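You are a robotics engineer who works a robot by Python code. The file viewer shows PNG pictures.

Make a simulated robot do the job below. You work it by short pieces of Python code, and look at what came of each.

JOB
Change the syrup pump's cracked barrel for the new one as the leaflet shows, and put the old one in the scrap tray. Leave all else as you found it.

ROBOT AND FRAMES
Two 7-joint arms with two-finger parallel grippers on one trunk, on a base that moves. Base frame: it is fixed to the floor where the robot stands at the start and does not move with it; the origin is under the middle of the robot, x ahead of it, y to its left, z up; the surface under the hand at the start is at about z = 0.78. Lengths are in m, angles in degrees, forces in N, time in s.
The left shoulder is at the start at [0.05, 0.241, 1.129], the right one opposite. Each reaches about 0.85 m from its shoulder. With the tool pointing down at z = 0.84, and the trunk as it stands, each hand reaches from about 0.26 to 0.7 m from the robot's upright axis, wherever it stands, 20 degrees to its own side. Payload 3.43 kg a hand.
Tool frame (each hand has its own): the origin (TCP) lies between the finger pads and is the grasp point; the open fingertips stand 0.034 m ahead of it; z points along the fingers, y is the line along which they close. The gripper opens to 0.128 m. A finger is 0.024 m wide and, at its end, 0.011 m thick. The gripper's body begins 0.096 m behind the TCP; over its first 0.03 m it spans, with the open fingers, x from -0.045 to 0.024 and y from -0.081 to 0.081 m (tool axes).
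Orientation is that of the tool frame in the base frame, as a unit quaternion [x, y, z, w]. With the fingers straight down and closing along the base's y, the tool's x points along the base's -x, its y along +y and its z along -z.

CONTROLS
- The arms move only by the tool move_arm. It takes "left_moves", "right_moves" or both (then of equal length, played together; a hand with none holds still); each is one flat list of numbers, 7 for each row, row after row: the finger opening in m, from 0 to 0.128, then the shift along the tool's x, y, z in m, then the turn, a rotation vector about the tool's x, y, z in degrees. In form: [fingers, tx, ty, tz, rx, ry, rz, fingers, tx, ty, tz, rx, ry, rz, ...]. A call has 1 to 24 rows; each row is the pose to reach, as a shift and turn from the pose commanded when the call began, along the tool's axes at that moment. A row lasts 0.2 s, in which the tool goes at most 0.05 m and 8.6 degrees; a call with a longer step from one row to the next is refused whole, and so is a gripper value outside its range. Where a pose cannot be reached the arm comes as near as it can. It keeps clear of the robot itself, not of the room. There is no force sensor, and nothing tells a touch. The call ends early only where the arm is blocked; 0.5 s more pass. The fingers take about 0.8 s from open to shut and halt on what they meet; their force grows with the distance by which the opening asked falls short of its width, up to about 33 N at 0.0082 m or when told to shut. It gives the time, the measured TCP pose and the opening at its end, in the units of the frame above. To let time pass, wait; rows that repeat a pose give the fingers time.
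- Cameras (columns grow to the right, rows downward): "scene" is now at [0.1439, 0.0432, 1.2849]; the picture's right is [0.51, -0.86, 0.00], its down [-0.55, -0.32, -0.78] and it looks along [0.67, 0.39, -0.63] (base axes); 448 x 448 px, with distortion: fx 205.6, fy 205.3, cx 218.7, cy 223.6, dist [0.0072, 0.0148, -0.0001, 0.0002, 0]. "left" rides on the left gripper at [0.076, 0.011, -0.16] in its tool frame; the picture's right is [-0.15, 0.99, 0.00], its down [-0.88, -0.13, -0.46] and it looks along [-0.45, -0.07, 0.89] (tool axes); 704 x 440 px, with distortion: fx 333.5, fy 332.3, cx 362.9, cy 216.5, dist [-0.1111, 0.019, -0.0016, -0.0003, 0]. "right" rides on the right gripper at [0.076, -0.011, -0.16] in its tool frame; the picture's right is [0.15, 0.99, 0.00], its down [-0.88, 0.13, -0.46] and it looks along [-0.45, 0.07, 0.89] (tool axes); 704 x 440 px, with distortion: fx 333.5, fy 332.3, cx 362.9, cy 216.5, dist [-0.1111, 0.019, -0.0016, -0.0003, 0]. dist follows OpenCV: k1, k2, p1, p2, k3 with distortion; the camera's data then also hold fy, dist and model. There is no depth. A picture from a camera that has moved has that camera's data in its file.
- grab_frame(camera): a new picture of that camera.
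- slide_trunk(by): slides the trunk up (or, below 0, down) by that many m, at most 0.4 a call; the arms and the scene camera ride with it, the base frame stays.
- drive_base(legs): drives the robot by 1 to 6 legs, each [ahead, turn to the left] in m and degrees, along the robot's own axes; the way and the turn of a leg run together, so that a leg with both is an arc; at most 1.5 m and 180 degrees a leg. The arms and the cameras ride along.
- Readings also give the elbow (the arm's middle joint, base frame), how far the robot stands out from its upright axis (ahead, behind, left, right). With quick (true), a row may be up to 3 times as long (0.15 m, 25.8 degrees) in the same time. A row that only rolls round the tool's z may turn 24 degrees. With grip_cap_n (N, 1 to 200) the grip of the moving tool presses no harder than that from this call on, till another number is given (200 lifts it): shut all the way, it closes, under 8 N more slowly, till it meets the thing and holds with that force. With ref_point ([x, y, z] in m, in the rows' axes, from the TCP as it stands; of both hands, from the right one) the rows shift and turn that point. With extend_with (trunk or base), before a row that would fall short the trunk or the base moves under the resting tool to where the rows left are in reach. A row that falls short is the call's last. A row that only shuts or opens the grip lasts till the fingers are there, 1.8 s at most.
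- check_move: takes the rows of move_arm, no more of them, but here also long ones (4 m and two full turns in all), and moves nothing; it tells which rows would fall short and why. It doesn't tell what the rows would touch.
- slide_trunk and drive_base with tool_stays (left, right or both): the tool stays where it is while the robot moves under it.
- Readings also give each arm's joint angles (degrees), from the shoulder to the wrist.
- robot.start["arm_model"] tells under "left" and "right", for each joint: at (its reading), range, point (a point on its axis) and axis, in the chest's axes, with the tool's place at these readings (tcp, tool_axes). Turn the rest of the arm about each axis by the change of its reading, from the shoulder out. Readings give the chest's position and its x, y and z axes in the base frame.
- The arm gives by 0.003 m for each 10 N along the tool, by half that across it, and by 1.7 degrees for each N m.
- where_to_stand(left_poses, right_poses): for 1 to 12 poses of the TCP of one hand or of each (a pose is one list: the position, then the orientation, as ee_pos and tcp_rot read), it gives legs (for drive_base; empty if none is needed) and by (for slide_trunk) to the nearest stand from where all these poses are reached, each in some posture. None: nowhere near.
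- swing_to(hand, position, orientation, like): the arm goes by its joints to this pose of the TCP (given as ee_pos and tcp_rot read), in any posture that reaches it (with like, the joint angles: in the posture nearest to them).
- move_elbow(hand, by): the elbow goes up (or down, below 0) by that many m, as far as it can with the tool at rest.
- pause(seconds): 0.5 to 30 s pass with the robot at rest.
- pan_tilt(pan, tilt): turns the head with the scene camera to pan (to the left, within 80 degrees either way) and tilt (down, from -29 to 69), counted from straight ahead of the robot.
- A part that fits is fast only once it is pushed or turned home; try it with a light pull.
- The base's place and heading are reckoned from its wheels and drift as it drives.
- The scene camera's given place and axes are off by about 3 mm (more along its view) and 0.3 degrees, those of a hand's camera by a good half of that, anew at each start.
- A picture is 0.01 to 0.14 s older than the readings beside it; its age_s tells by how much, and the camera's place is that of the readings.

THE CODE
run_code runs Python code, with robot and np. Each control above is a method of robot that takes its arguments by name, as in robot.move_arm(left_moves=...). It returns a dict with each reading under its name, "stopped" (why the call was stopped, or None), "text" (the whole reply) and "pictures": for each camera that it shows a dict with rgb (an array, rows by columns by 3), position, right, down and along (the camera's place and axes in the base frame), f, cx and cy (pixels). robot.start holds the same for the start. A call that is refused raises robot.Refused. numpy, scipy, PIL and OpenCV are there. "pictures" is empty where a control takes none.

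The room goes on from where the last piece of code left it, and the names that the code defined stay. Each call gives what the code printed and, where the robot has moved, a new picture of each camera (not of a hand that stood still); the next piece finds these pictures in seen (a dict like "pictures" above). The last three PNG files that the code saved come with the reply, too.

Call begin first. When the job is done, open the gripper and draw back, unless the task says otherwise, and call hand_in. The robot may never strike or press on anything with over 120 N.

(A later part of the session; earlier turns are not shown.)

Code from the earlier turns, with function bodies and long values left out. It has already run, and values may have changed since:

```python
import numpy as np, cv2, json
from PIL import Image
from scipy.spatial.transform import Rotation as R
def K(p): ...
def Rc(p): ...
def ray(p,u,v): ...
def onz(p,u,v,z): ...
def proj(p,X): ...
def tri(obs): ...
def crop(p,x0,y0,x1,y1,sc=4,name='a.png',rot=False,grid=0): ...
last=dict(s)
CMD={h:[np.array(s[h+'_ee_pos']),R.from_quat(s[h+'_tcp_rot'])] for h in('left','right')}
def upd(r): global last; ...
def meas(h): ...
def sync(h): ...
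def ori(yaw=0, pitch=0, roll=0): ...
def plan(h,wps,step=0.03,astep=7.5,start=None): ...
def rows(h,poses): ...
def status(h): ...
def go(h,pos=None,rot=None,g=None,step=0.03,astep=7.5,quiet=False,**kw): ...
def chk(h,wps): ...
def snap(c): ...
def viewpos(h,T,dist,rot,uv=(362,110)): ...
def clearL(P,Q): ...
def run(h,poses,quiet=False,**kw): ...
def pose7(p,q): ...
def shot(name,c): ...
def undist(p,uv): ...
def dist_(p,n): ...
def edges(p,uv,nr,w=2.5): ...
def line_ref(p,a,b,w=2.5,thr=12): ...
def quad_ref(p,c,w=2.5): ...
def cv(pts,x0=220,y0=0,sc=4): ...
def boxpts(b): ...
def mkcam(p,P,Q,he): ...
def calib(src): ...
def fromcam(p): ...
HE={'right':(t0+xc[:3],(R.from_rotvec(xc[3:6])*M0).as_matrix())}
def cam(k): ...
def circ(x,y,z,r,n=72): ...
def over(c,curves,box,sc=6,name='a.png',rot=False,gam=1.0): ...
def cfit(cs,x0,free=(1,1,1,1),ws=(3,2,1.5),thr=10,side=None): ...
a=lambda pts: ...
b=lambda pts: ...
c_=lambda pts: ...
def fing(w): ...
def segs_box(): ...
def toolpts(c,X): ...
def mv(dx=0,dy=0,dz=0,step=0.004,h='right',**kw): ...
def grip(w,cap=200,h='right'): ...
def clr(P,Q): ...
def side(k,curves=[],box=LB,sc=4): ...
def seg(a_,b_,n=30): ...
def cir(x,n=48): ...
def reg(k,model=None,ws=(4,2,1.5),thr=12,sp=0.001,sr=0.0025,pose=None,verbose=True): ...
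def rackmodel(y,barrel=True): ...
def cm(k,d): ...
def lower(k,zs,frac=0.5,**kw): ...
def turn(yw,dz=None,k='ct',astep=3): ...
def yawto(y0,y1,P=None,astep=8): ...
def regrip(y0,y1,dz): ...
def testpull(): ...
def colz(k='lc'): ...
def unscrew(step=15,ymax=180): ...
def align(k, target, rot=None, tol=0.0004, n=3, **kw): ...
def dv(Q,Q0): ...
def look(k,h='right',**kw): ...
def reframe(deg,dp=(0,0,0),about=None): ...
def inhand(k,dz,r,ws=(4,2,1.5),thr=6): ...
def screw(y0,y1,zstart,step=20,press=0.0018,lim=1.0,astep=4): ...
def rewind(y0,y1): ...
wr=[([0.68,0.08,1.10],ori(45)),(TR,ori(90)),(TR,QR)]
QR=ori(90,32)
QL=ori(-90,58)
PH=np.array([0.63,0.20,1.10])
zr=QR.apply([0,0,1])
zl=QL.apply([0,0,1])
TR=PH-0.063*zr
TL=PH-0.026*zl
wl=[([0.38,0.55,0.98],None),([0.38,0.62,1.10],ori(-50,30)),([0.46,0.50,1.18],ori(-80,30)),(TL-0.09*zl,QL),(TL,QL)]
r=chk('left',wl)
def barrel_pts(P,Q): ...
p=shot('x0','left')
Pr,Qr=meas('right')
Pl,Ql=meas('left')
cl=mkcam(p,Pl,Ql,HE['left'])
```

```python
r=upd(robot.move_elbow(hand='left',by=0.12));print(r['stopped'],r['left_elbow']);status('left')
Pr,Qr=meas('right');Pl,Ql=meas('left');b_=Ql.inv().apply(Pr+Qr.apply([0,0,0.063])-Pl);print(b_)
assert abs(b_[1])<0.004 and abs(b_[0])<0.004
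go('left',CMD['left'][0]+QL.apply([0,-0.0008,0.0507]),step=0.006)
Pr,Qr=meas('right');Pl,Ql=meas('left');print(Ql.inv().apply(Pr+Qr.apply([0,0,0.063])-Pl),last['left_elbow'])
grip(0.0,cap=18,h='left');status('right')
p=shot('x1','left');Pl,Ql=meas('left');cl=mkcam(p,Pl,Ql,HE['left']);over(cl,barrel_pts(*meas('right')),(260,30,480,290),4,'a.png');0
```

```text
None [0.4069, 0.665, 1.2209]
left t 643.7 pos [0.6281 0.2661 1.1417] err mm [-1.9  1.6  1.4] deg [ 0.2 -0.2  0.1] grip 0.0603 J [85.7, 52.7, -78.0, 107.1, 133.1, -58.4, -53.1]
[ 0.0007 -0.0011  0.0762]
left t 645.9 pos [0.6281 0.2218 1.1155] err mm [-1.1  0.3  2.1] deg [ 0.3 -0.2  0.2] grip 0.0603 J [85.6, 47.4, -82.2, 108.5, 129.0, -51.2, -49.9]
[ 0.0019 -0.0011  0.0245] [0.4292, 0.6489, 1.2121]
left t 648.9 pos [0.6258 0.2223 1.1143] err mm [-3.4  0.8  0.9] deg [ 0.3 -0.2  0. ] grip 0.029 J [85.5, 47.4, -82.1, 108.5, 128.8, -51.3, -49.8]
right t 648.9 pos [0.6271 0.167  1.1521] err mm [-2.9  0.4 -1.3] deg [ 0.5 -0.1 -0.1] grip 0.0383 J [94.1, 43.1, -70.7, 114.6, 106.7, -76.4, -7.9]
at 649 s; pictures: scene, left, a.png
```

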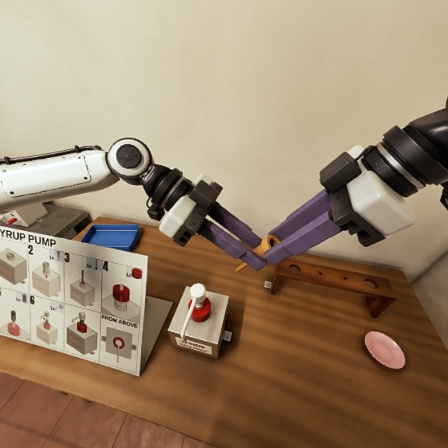

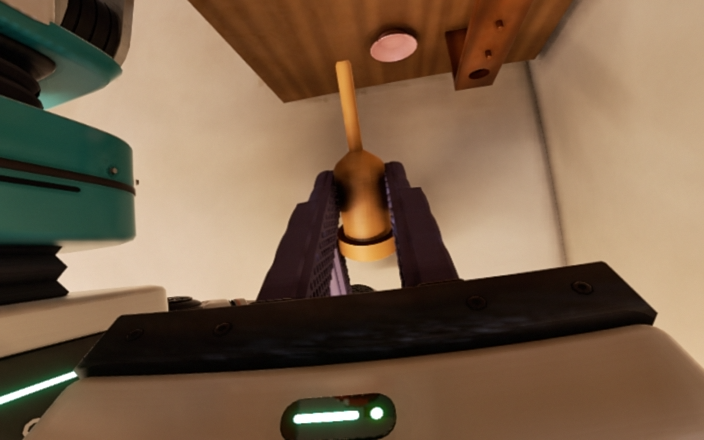

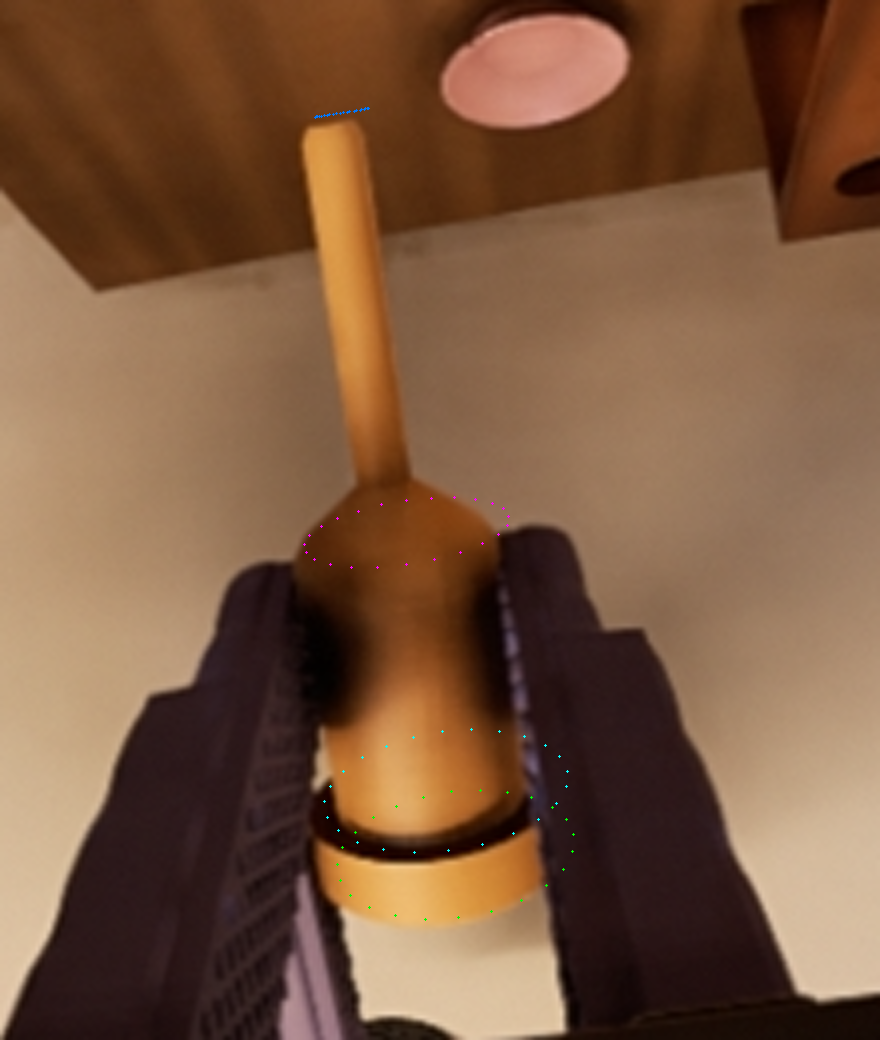

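```python
grip(0.06,cap=200);go('right',CMD['right'][0]-0.06*zr,step=0.012)
grip(0.0,cap=25,h='left')
wr=[([0.60,0.03,1.17],ori(70,10)),([0.57,0.0,1.16],ori(10,5))]
r=chk('right',wr)
if 'every row' in r['text']:
    for w in wr: run('right',plan('right',[w],step=0.02));print(last['right_elbow'])
wl=[([0.58,0.33,1.18],ori(-85,30)),([0.55,0.42,1.17],ori(-65,8))]
r=chk('left',wl)
if 'every row' in r['text']:
    for w in wl: run('left',plan('left',[w],step=0.02));print(last['left_elbow'])
print(last['stands out'])
```

```text
right t 650.9 pos [0.6272 0.1678 1.1535] err mm [-2.8  1.2  0.1] deg [ 0.2 -0.3 -0.1] grip 0.0595 J [94.4, 42.8, -70.6, 114.2, 106.8, -76.9, -7.9]
right t 652.3 pos [0.6269 0.1342 1.2061] err mm [-3.1 -0.6  1.8] deg [ 0.3 -0.2 -0.1] grip 0.0595 J [98.5, 45.9, -65.5, 111.6, 113.9, -83.9, -10.1]
left t 653.2 pos [0.6268 0.2217 1.1133] err mm [-2.4  0.2 -0.1] deg [ 0.3 -0.1  0.1] grip 0.0288 J [85.5, 47.4, -82.1, 108.5, 128.9, -51.3, -49.9]
every row is in reach
right t 655.0 pos [0.5949 0.0297 1.17  ] err mm [-5.1 -0.3  0. ] deg [ 0.2 -0.5 -0.2] grip 0.0595 J [105.8, 53.3, -71.6, 121.6, 113.1, -100.4, 11.7]
[0.5263, -0.2802, 1.2907]
right t 657.2 pos [0.5652 0.0016 1.1604] err mm [-4.8  1.6  0.4] deg [ 0.2 -0.3 -0. ] grip 0.0595 J [114.9, 55.0, -79.3, 128.1, 116.0, -103.0, 75.1]
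[0.5095, -0.2903, 1.3097]
every row is in reach
left t 659.0 pos [0.5778 0.3296 1.1808] err mm [-2.2 -0.4  0.8] deg [-0.  -0.1  0.2] grip 0.0288 J [108.7, 55.1, -82.1, 113.9, 124.5, -80.1, -29.2]
[0.3853, 0.6697, 1.2932]
left t 660.5 pos [0.5473 0.4214 1.172 ] err mm [-2.7  1.4  2. ] deg [ 0.  -0.   0.3] grip 0.0288 J [119.1, 58.5, -87.8, 118.2, 118.1, -98.0, -8.5]
[0.357, 0.6771, 1.3126]
[0.424, 0.28, 0.556, 0.546]
at 660 s; pictures: scene, right, left
```

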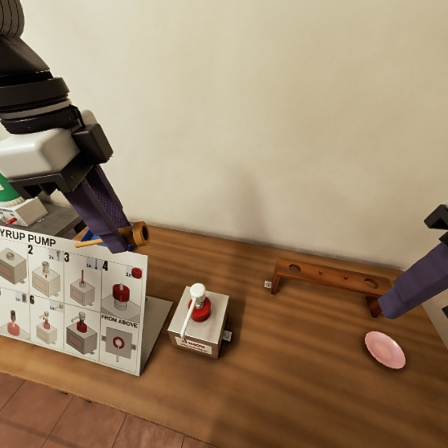

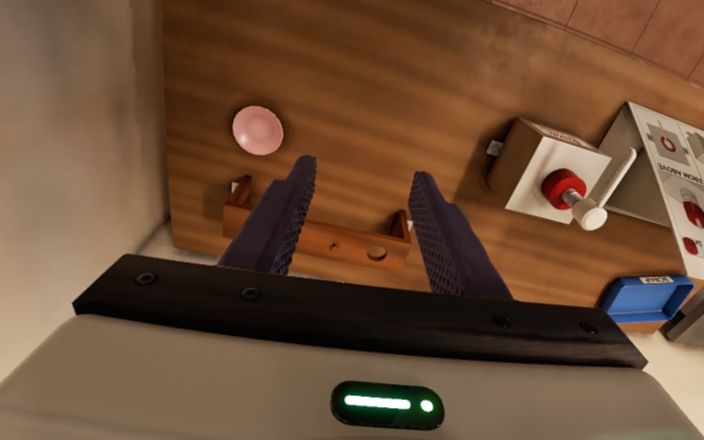

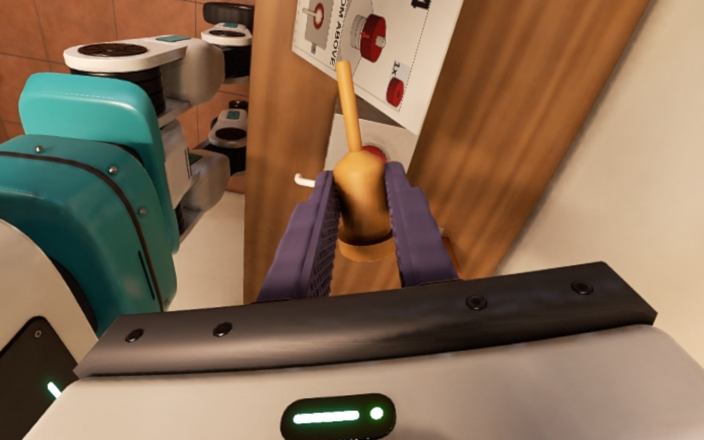

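```python
go('right',[0.62,0.11,1.16],ori(10,5),step=0.02);print(last['right_elbow'],last['stands out'])
r=upd(robot.drive_base(legs=[[-0.13,0],[0,82]]));print(r['stopped'],r['robot x, y, heading'],r['left_grip_width'])
```

```text
right t 662.4 pos [0.618  0.1097 1.16  ] err mm [-2.  -0.3  0. ] deg [ 0.  -0.2 -0. ] grip 0.0595 J [112.8, 32.5, -83.9, 110.1, 109.6, -99.0, 77.8]
[0.5697, -0.1875, 1.3339] [0.424, 0.28, 0.555, 0.45]
None [0.0973, 0.1403, 90.1] 0.0288
at 667 s; pictures: scene, right, left
```

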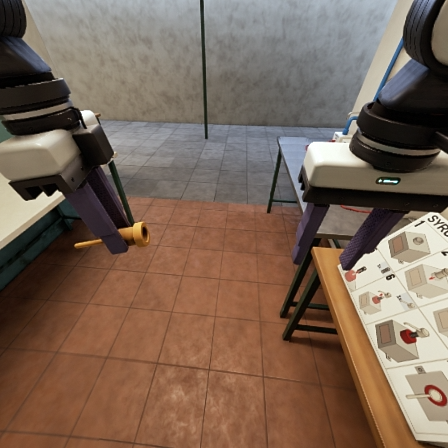

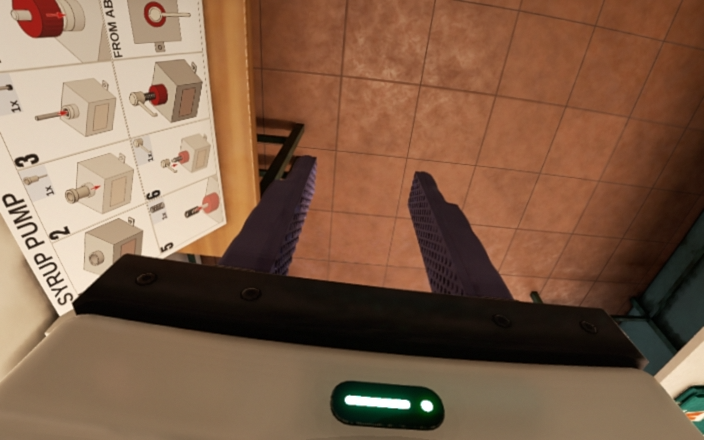

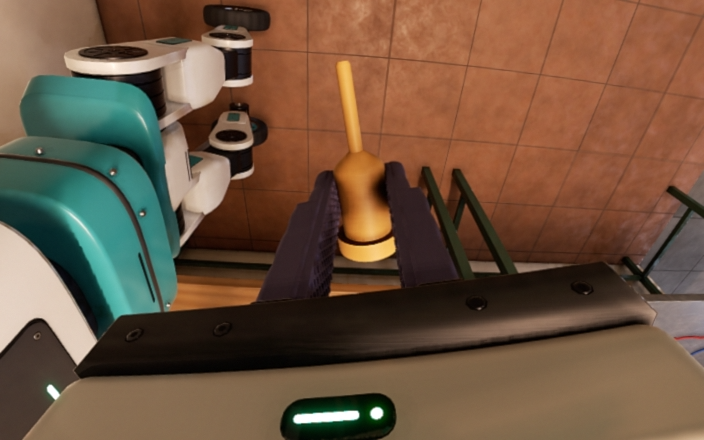

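```python
r=upd(robot.drive_base(legs=[[0.41,0],[0,-95]]));print(r['stopped'],r['robot x, y, heading'],r['left_grip_width'])
r=upd(robot.pan_tilt(pan=15,tilt=42));sync('left');sync('right');S5=shot('S5','scene');crop(S5,0,0,448,448,3,'a.png',grid=20)
```

```text
None [0.0922, 0.5559, -5.5] 0.0288
at 675 s; pictures: scene, right, left, a.png
```

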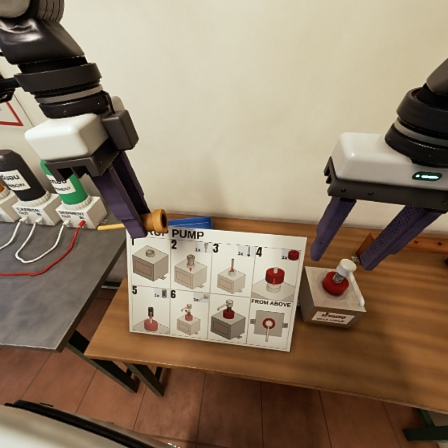

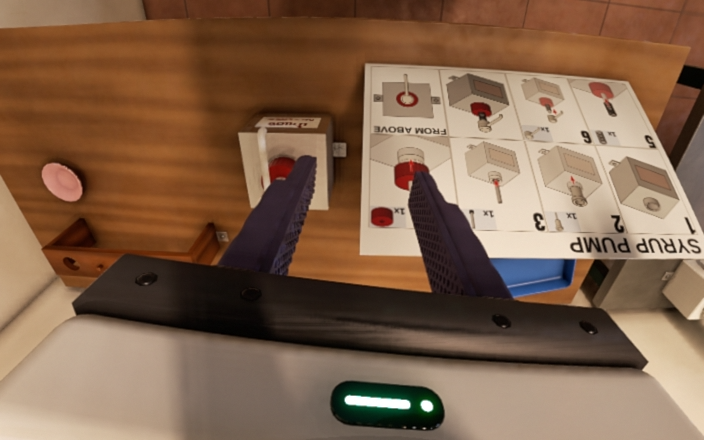

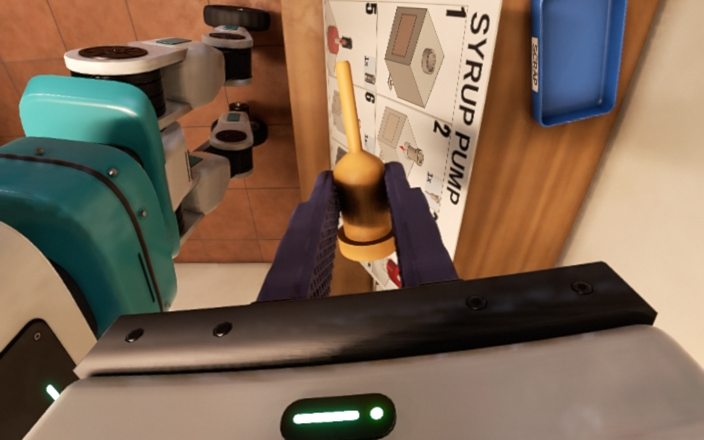

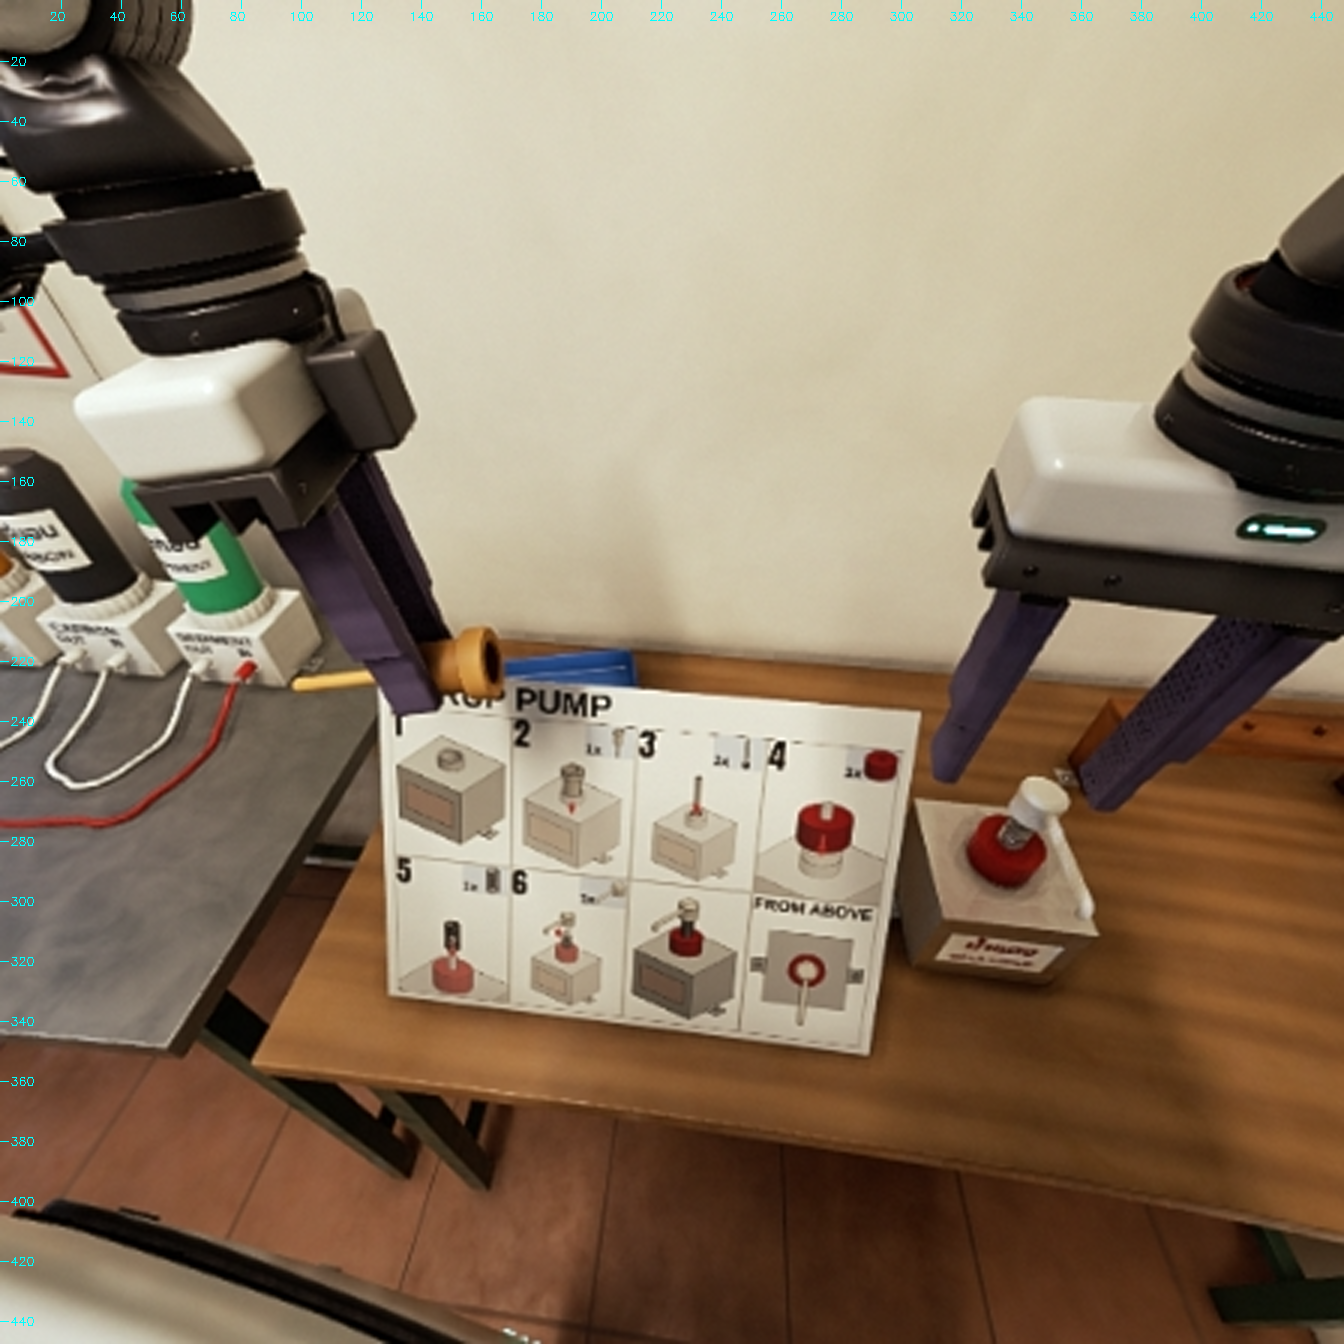

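```python
ZT=0.778
e1=onz(S5,254/3,1064/3,ZT);e2=onz(S5,1344/3-0.5,1226/3,ZT);print('edge',e1,e2)
print('leaflet foot',onz(S5,388/3,995/3,0.782),onz(S5,870/3,1054/3,0.782),'top',onz(S5,921/3,712/3,1.038))
bx,by,bh=last['robot x, y, heading'];t_=(e1-e2)[:2];t_/=np.linalg.norm(t_);n_=np.array([t_[1],-t_[0]]);gap=(e1[:2]-[bx,by])@n_;print('gap',gap,'normal',np.degrees(np.arctan2(n_[1],n_[0])))
adv=gap-0.20;assert 0<adv<0.14
r=upd(robot.drive_base(legs=[[float(adv),0]]));print(r['stopped'],r['robot x, y, heading']);sync('left');sync('right');status('left')
wl=[([0.72,0.77,1.17],ori(-73,0))]
r=chk('left',wl)
if 'every row' in r['text']: run('left',plan('left',wl,step=0.02));print(last['left_elbow'])
Y0=shot('y0','left');crop(Y0,250,0,650,280,3.5,'a.png',grid=20)
```

```text
edge [0.3593 0.9214 0.778 ] [0.4045 0.0944 0.778 ]
leaflet foot [0.4255 0.8352 0.782 ] [0.4478 0.4075 0.782 ] top [0.6058 0.4122 1.038 ]
gap 0.2866462537668782 normal 3.1246374405051256
None [0.1797, 0.5452, -5.9]
left t 676.2 pos [0.5577 0.7219 1.1716] err mm [0. 0. 0.] deg [0. 0. 0.] grip 0.0288 J [118.9, 58.3, -87.7, 118.2, 117.9, -98.1, -8.5]
every row is in reach
left t 678.5 pos [0.7209 0.7704 1.1682] err mm [ 0.9  0.4 -1.8] deg [-0.2  0.1 -0.3] grip 0.0288 J [113.3, 42.4, -93.7, 77.4, 104.7, -105.3, -31.1]
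[0.4945, 0.9506, 1.3229]
at 678 s; pictures: scene, right, left, a.png
```

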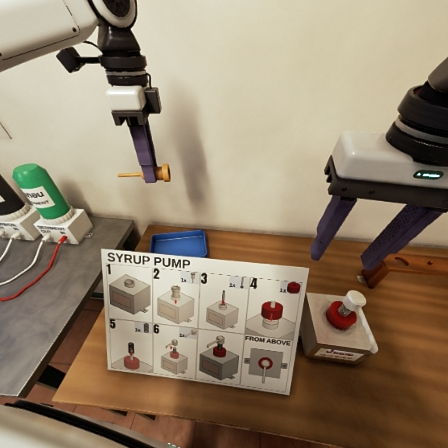

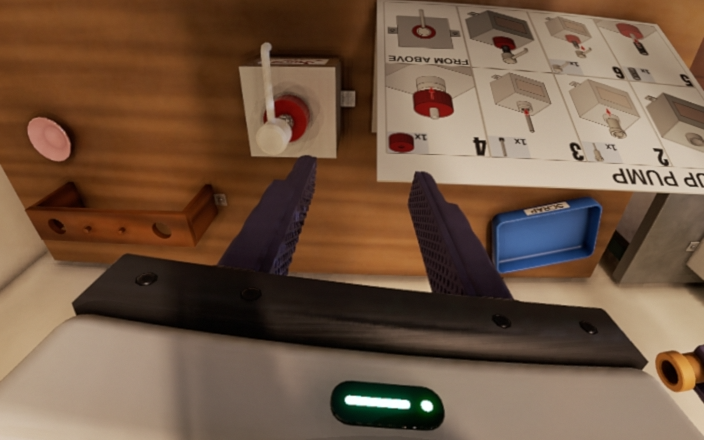

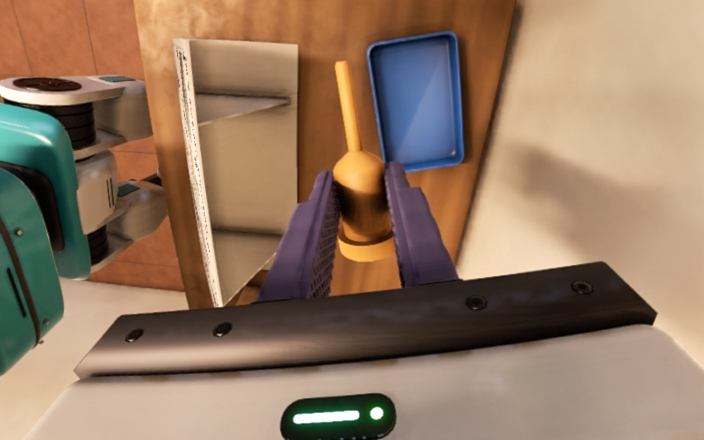

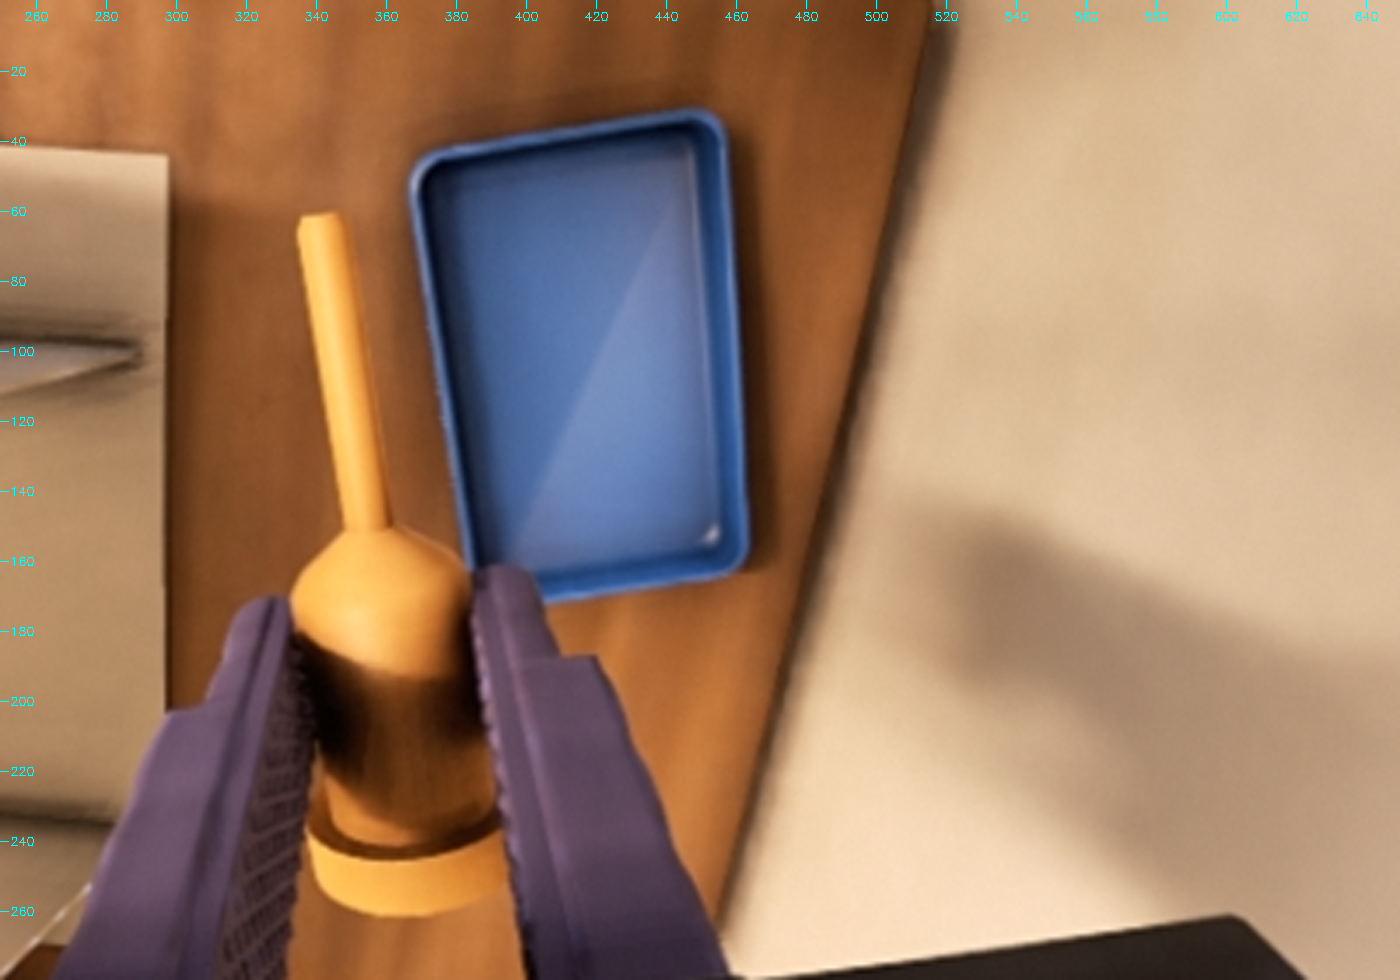

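```python
RV=seen['right'];d_=lambda pts:cv(pts,250,0,3.5)
cs_=d_([(408,157),(724,105),(750,572),(478,614)])
X,e=tri([(Y0,*cs_[2]),(RV,495,274)]);print('rim corner',X,e)
X,e=tri([(Y0,*cs_[1]),(RV,592,256)]);print('rim corner',X,e)
ZRIM=0.808;TC=np.array([onz(Y0,*q,ZRIM) for q in cs_]);print(TC)
ctr=TC.mean(0);ax_=(TC[0]+TC[1]-TC[2]-TC[3])/2;print('centre',ctr,'len',np.linalg.norm(ax_),'wid',np.linalg.norm(TC[0]-TC[1]),'dir',np.degrees(np.arctan2(ax_[1],ax_[0])));ax_/=np.linalg.norm(ax_)
print('leaflet top',onz(Y0,181,43,1.038),onz(Y0,222,305,1.038),'base rear',onz(Y0,298,44,0.78))
yawT=np.degrees(np.arctan2(ax_[1],ax_[0]))-180
def QT(lean): return R.from_rotvec(-ax_*np.radians(lean))*ori(yawT)
for lean in(0,6,10,14):
    Q=QT(lean);B=np.array([*(ctr-ax_*0.018)[:2],0.802]);P=B-Q.apply([0,0,0.025])
    print(lean,'z',Q.apply([0,0,1]),'x',Q.apply([1,0,0]),'P',P,'wrist',P-Q.apply([0,0,0.236]));chk('left',[([P[0]-0.02,P[1],1.12],Q),([P[0],P[1],0.98],Q),(P,Q)])
```

```text
rim corner [0.8975 0.702  0.8067] [0.0009, 0.0009]
rim corner [0.8345 0.893  0.8086] [0.0004, 0.0004]
[[0.7119 0.8537 0.808 ]
 [0.8343 0.8932 0.808 ]
 [0.8962 0.7028 0.808 ]
 [0.7737 0.6631 0.808 ]]
centre [0.804  0.7782 0.808 ] len 0.20028379613769928 wid 0.1286026283637317 dir 107.99117960905971
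leaflet top [0.562  0.8341 1.038 ] [0.5839 0.558  1.038 ] base rear [0.611  0.8408 0.78  ]
0 z [ 0.  0. -1.] x [-0.3089  0.9511  0.    ] P [0.8096 0.7611 0.827 ] wrist [0.8096 0.7611 1.063 ]
every row is in reach
6 z [ 0.0994  0.0323 -0.9945] x [-0.3089  0.9511 -0.    ] P [0.8071 0.7603 0.8269] wrist [0.7836 0.7527 1.0616]
every row is in reach
10 z [ 0.1652  0.0536 -0.9848] x [-0.3089  0.9511 -0.    ] P [0.8055 0.7598 0.8266] wrist [0.7665 0.7471 1.059 ]
every row is in reach
14 z [ 0.2301  0.0747 -0.9703] x [-0.3089  0.9511 -0.    ] P [0.8038 0.7592 0.8263] wrist [0.7495 0.7416 1.0552]
every row is in reach
at 678 s; pictures: scene
```

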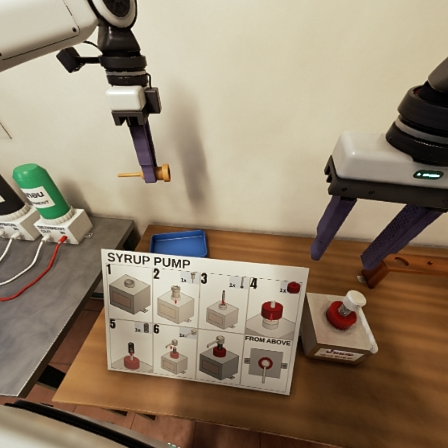

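```python
Q=QT(10);B=np.array([*(ctr-ax_*0.018)[:2],0.802]);PT=B-Q.apply([0,0,0.025])
EDGE=np.linspace([0.562,0.836,1.04],[0.60,0.41,1.04],60)
def armclear():
    P,Qm=meas('left');W=P-Qm.apply([0,0,0.236]);E=np.array(last['left_elbow']);ch=np.array(last['chest position']);Sh=ch+R.from_euler('z',last['robot x, y, heading'][2],degrees=True).apply([0.05,0.241,0])
    pts=np.vstack([np.linspace(E,W,30),np.linspace(Sh,E,30)]);d=np.linalg.norm(pts[:,None]-EDGE[None],axis=2).min();print('elbow',E,'clear %.3f'%d);return d
go('left',[PT[0]-0.02,PT[1],1.10],Q,step=0.02);armclear()
for z in(1.02,0.96,0.91,0.87):
    go('left',[PT[0],PT[1],z],Q,step=0.015);d=armclear()
    if d<0.16:
        r=upd(robot.move_elbow(hand='left',by=0.08));d=armclear()
    if d<0.11: break
Y1=shot('y1','left');over(Y1,[np.linspace(TC[i],TC[(i+1)%4],20) for i in range(4)],(150,0,600,290),3,'a.png');0
```

```text
left t 680.0 pos [0.787  0.7582 1.0979] err mm [ 1.5 -1.6 -2.1] deg [-0.3  0.2 -0.4] grip 0.0288 J [106.2, 39.0, -97.2, 75.8, 93.0, -90.9, -30.4]
elbow [0.5151 0.9349 1.297 ] clear 0.271
left t 682.2 pos [0.8058 0.7609 1.0192] err mm [ 0.3  1.1 -0.8] deg [-0.3  0.2 -0.4] grip 0.0288 J [99.0, 37.5, -100.4, 72.5, 90.0, -82.2, -31.6]
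elbow [0.5247 0.9265 1.2617] clear 0.225
left t 684.0 pos [0.8066 0.7599 0.9605] err mm [1.1 0.1 0.5] deg [-0.3  0.2 -0.4] grip 0.0288 J [92.8, 37.2, -102.1, 72.5, 86.8, -75.6, -30.2]
elbow [0.5288 0.9233 1.2364] clear 0.190
left t 685.3 pos [0.8048 0.76   0.9096] err mm [-0.7  0.2 -0.4] deg [-0.3  0.2 -0.4] grip 0.0288 J [87.4, 36.3, -102.6, 70.6, 84.1, -70.8, -29.8]
elbow [0.5296 0.9199 1.2123] clear 0.158
elbow [0.5398 0.8722 1.2971] clear 0.197
left t 687.9 pos [0.8055 0.7599 0.8695] err mm [ 0.   0.1 -0.5] deg [-0.3  0.3 -0.2] grip 0.0288 J [98.2, 28.1, -132.4, 67.8, 104.5, -52.9, -31.2]
elbow [0.546  0.8823 1.2526] clear 0.166
at 688 s; pictures: scene, left, a.png
```

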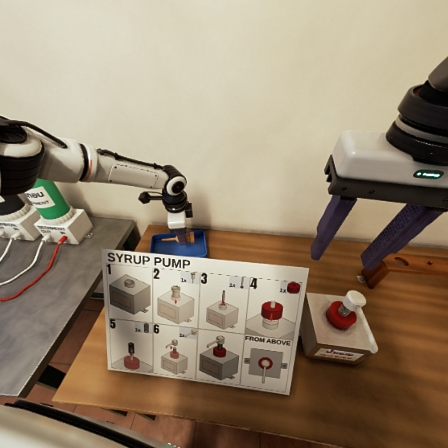

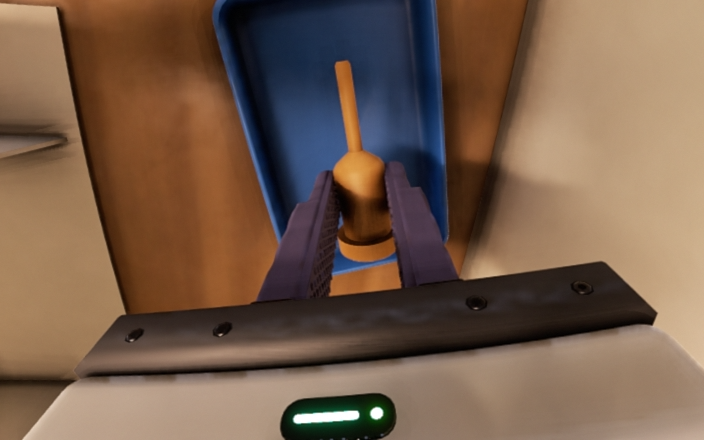

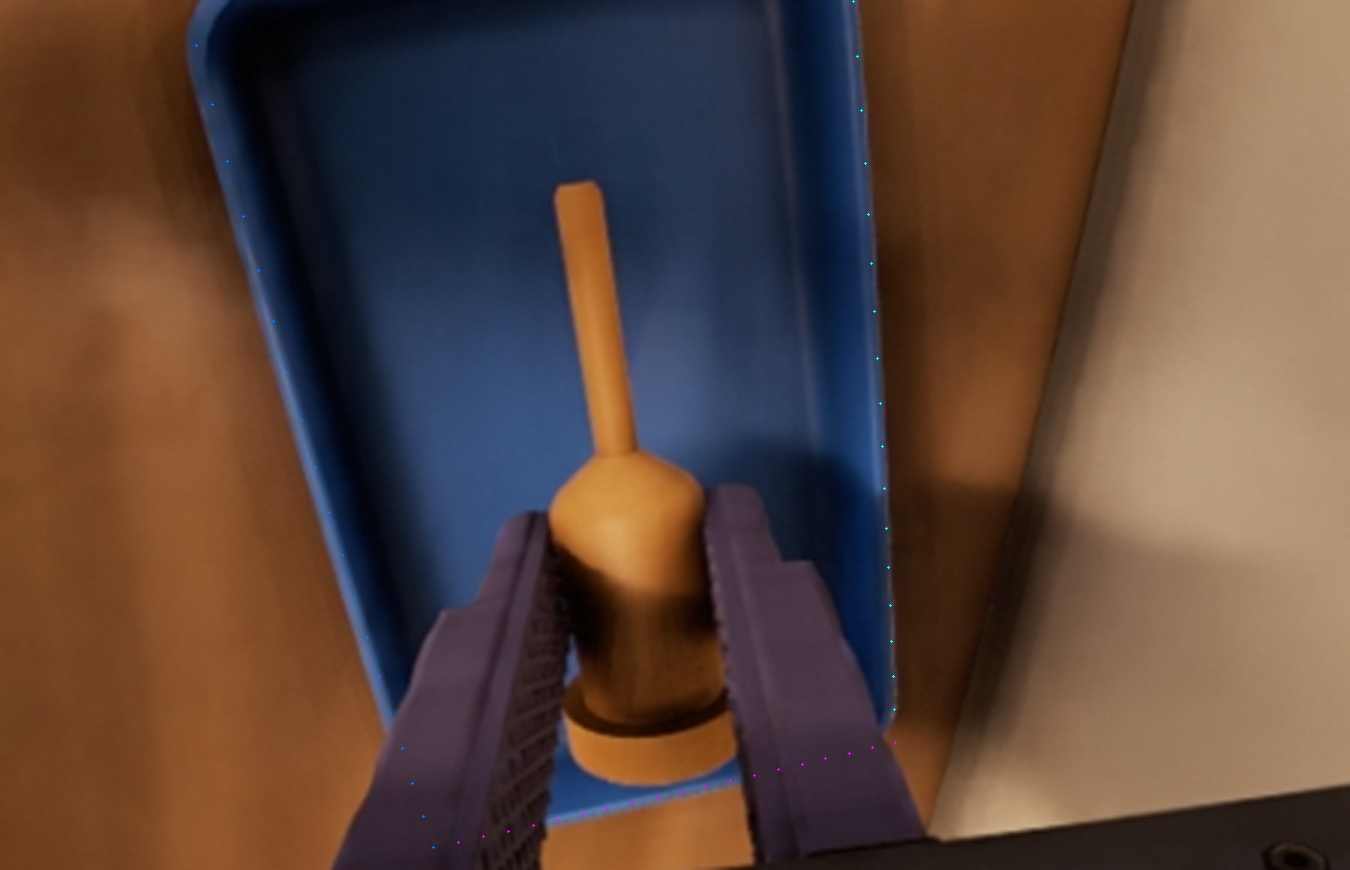

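```python
go('left',[PT[0],PT[1],0.84],Q,step=0.008);armclear()
ims=[];prev=meas('left')[0][2];zp=0.84
for z in(0.833,0.830,0.827,0.8245,0.822):
    go('left',[PT[0],PT[1],z],Q,step=0.002);m=meas('left')[0][2];p=shot('y2','left');ims.append(over(p,[],(310,40,420,280),3,None))
    if m-z>0.0018: break
armclear();Image.fromarray(np.hstack(ims)).save('a.png')
```

```text
left t 689.6 pos [0.8052 0.7592 0.8402] err mm [-0.3 -0.6  0.2] deg [-0.3  0.3 -0.4] grip 0.0288 J [91.5, 29.1, -125.6, 65.0, 98.1, -54.0, -30.6]
elbow [0.5431 0.8857 1.2208] clear 0.140
left t 690.7 pos [0.8058 0.7602 0.8323] err mm [ 0.3  0.4 -0.7] deg [-0.3  0.2 -0.4] grip 0.0288 J [90.6, 28.8, -125.5, 64.2, 97.9, -53.5, -30.8]
left t 691.4 pos [0.8058 0.7594 0.8309] err mm [ 0.3 -0.4  0.9] deg [-0.3  0.2 -0.4] grip 0.0288 J [90.2, 28.7, -125.4, 63.8, 97.8, -53.3, -30.9]
left t 692.0 pos [0.8051 0.7594 0.8274] err mm [-0.4 -0.4  0.4] deg [-0.3  0.1 -0.2] grip 0.0288 J [89.9, 28.6, -125.3, 63.7, 97.7, -53.1, -30.9]
left t 692.5 pos [0.8052 0.7593 0.8272] err mm [-0.3 -0.5  2.7] deg [-0.4 -0.1 -0.3] grip 0.0288 J [89.8, 28.7, -125.2, 63.6, 97.7, -52.9, -31.1]
elbow [0.5456 0.8853 1.2121] clear 0.132
at 693 s; pictures: scene, left, a.png
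```

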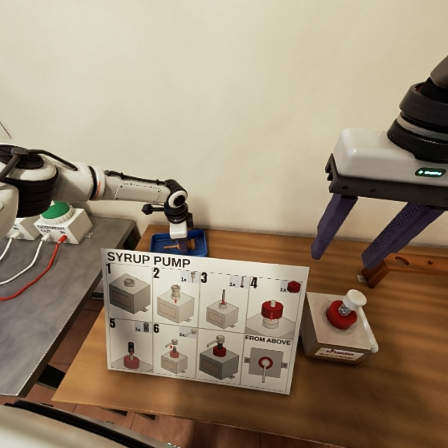

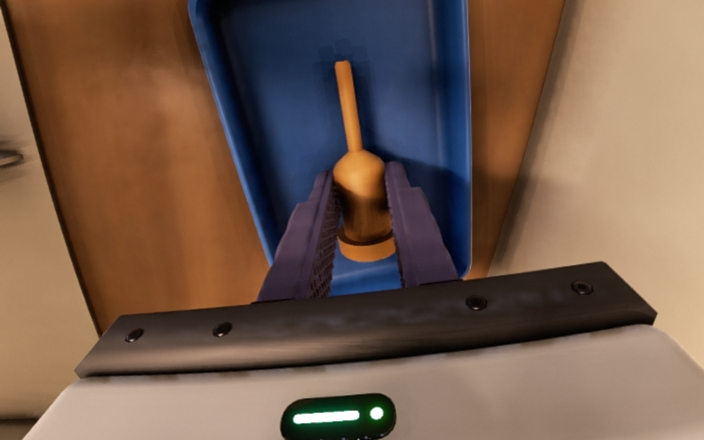

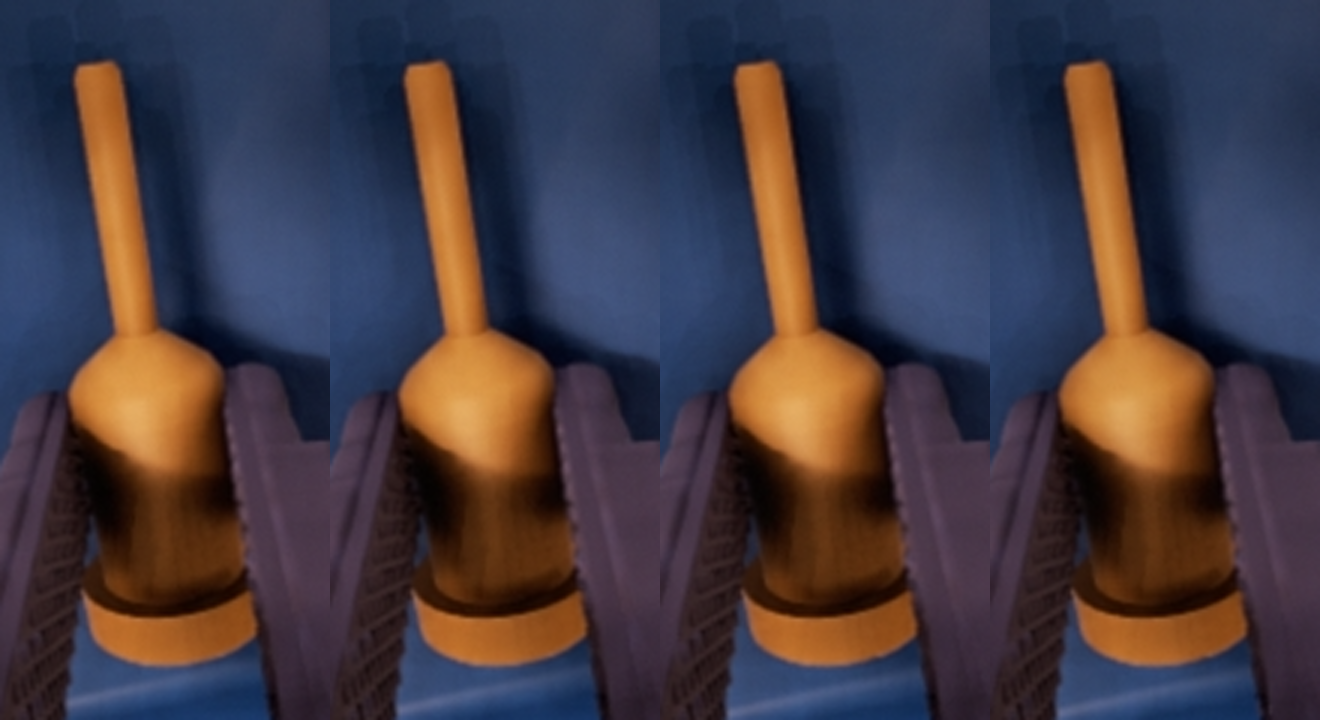

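```python
go('left',[PT[0],PT[1],0.8268],Q,step=0.002,quiet=True)
grip(0.048,cap=200,h='left');r=upd(robot.pause(seconds=1.0));p1=shot('y3','left')
go('left',CMD['left'][0]-Q.apply([0,0,0.04]),step=0.008);armclear()
go('left',[PT[0]-0.005,PT[1],0.96],step=0.015);armclear();p2=shot('y4','left')
Image.fromarray(np.hstack([over(p,[],(220,0,500,290),2.5,None) for p in(p1,p2)])).save('a.png')
```

```text
left t 694.3 pos [0.8057 0.7589 0.8271] err mm [ 0.2 -0.9  0.3] deg [ 0.1  0.2 -0.3] grip 0.048 J [89.8, 28.3, -125.3, 63.4, 97.4, -53.3, -30.7]
left t 696.8 pos [0.7988 0.7567 0.8663] err mm [-0.1 -0.9  0.1] deg [ 0.1  0.2 -0.3] grip 0.048 J [93.7, 32.0, -121.8, 70.1, 94.4, -58.4, -28.0]
elbow [0.5386 0.9017 1.2265] clear 0.150
left t 698.8 pos [0.8006 0.7603 0.96  ] err mm [0.1 0.5 0. ] deg [ 0.1  0.2 -0.3] grip 0.048 J [103.3, 35.0, -118.8, 74.2, 97.8, -68.2, -29.7]
elbow [0.5287 0.9142 1.2738] clear 0.210
at 699 s; pictures: scene, left, a.png
```

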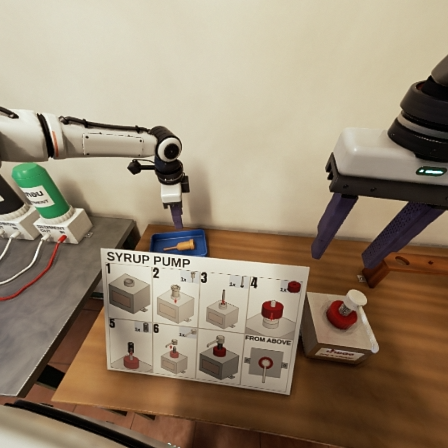

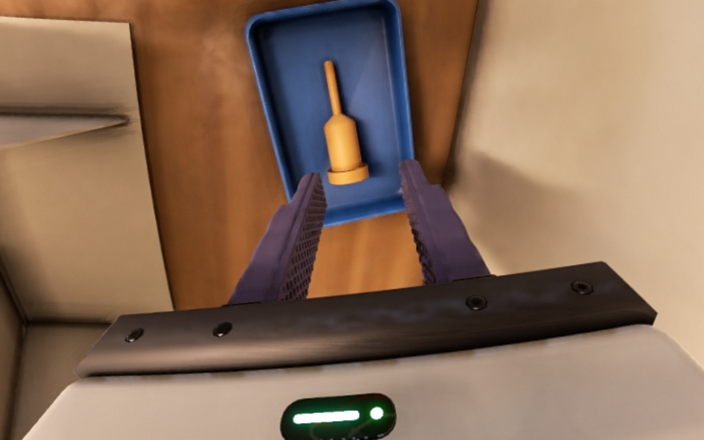

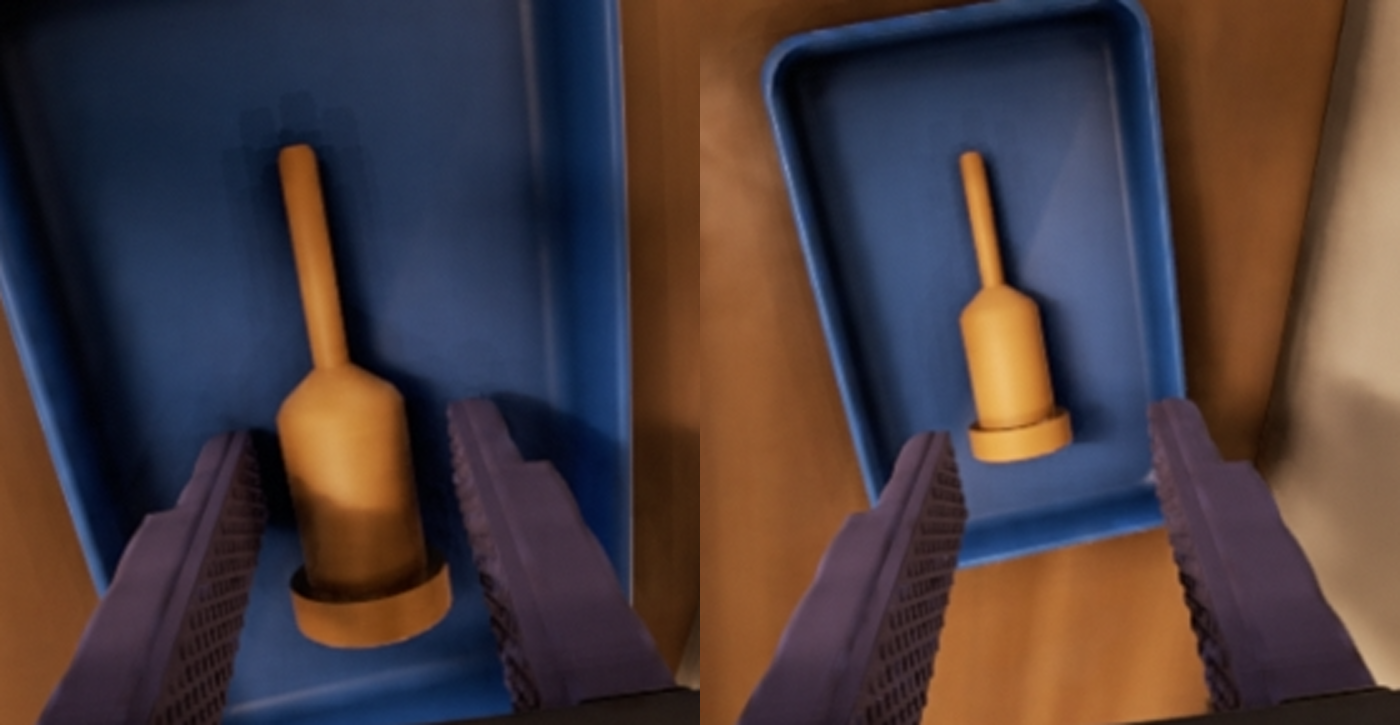

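```python
go('left',[0.77,0.765,1.16],ori(-70,0),g=0.128,step=0.025);armclear()
F1=shot('z0','left')
go('left',[0.55,0.76,1.17],ori(-55,5),step=0.025)
go('right',[0.54,0.36,1.15],ori(0,15),g=0.128,step=0.02);F2=shot('z1','right')
r=upd(robot.drive_base(legs=[[-0.08,0]]));print(r['stopped'],r['robot x, y, heading'])
r=upd(robot.pan_tilt(pan=-5,tilt=42));r=upd(robot.pause(seconds=2))
crop(F2,180,0,480,220,4,'a.png',rot=True);crop(F1,150,0,550,260,2.5,'b.png')
print(last['left_grip_width'],last['right_grip_width'])
```

```text
left t 701.1 pos [0.7704 0.7639 1.1593] err mm [ 0.4 -1.1 -0.7] deg [-0.2 -0.  -0.2] grip 0.1279 J [118.8, 32.4, -110.3, 61.1, 113.0, -98.1, -38.4]
elbow [0.5107 0.9042 1.3453] clear 0.298
left t 703.4 pos [0.5507 0.7612 1.1694] err mm [ 0.7  1.2 -0.6] deg [-0.   0.2  0.2] grip 0.1279 J [140.1, 61.7, -110.1, 119.9, 121.6, -95.4, 7.7]
right t 704.7 pos [0.5416 0.3597 1.1502] err mm [ 1.6 -0.3  0.2] deg [-0.2 -0.1 -0.4] grip 0.128 J [113.3, 43.9, -81.8, 124.0, 103.1, -96.9, 76.2]
None [0.0983, 0.5529, -5.8]
0.1279 0.128
at 709 s; pictures: scene, right, left, a.png, b.png
```

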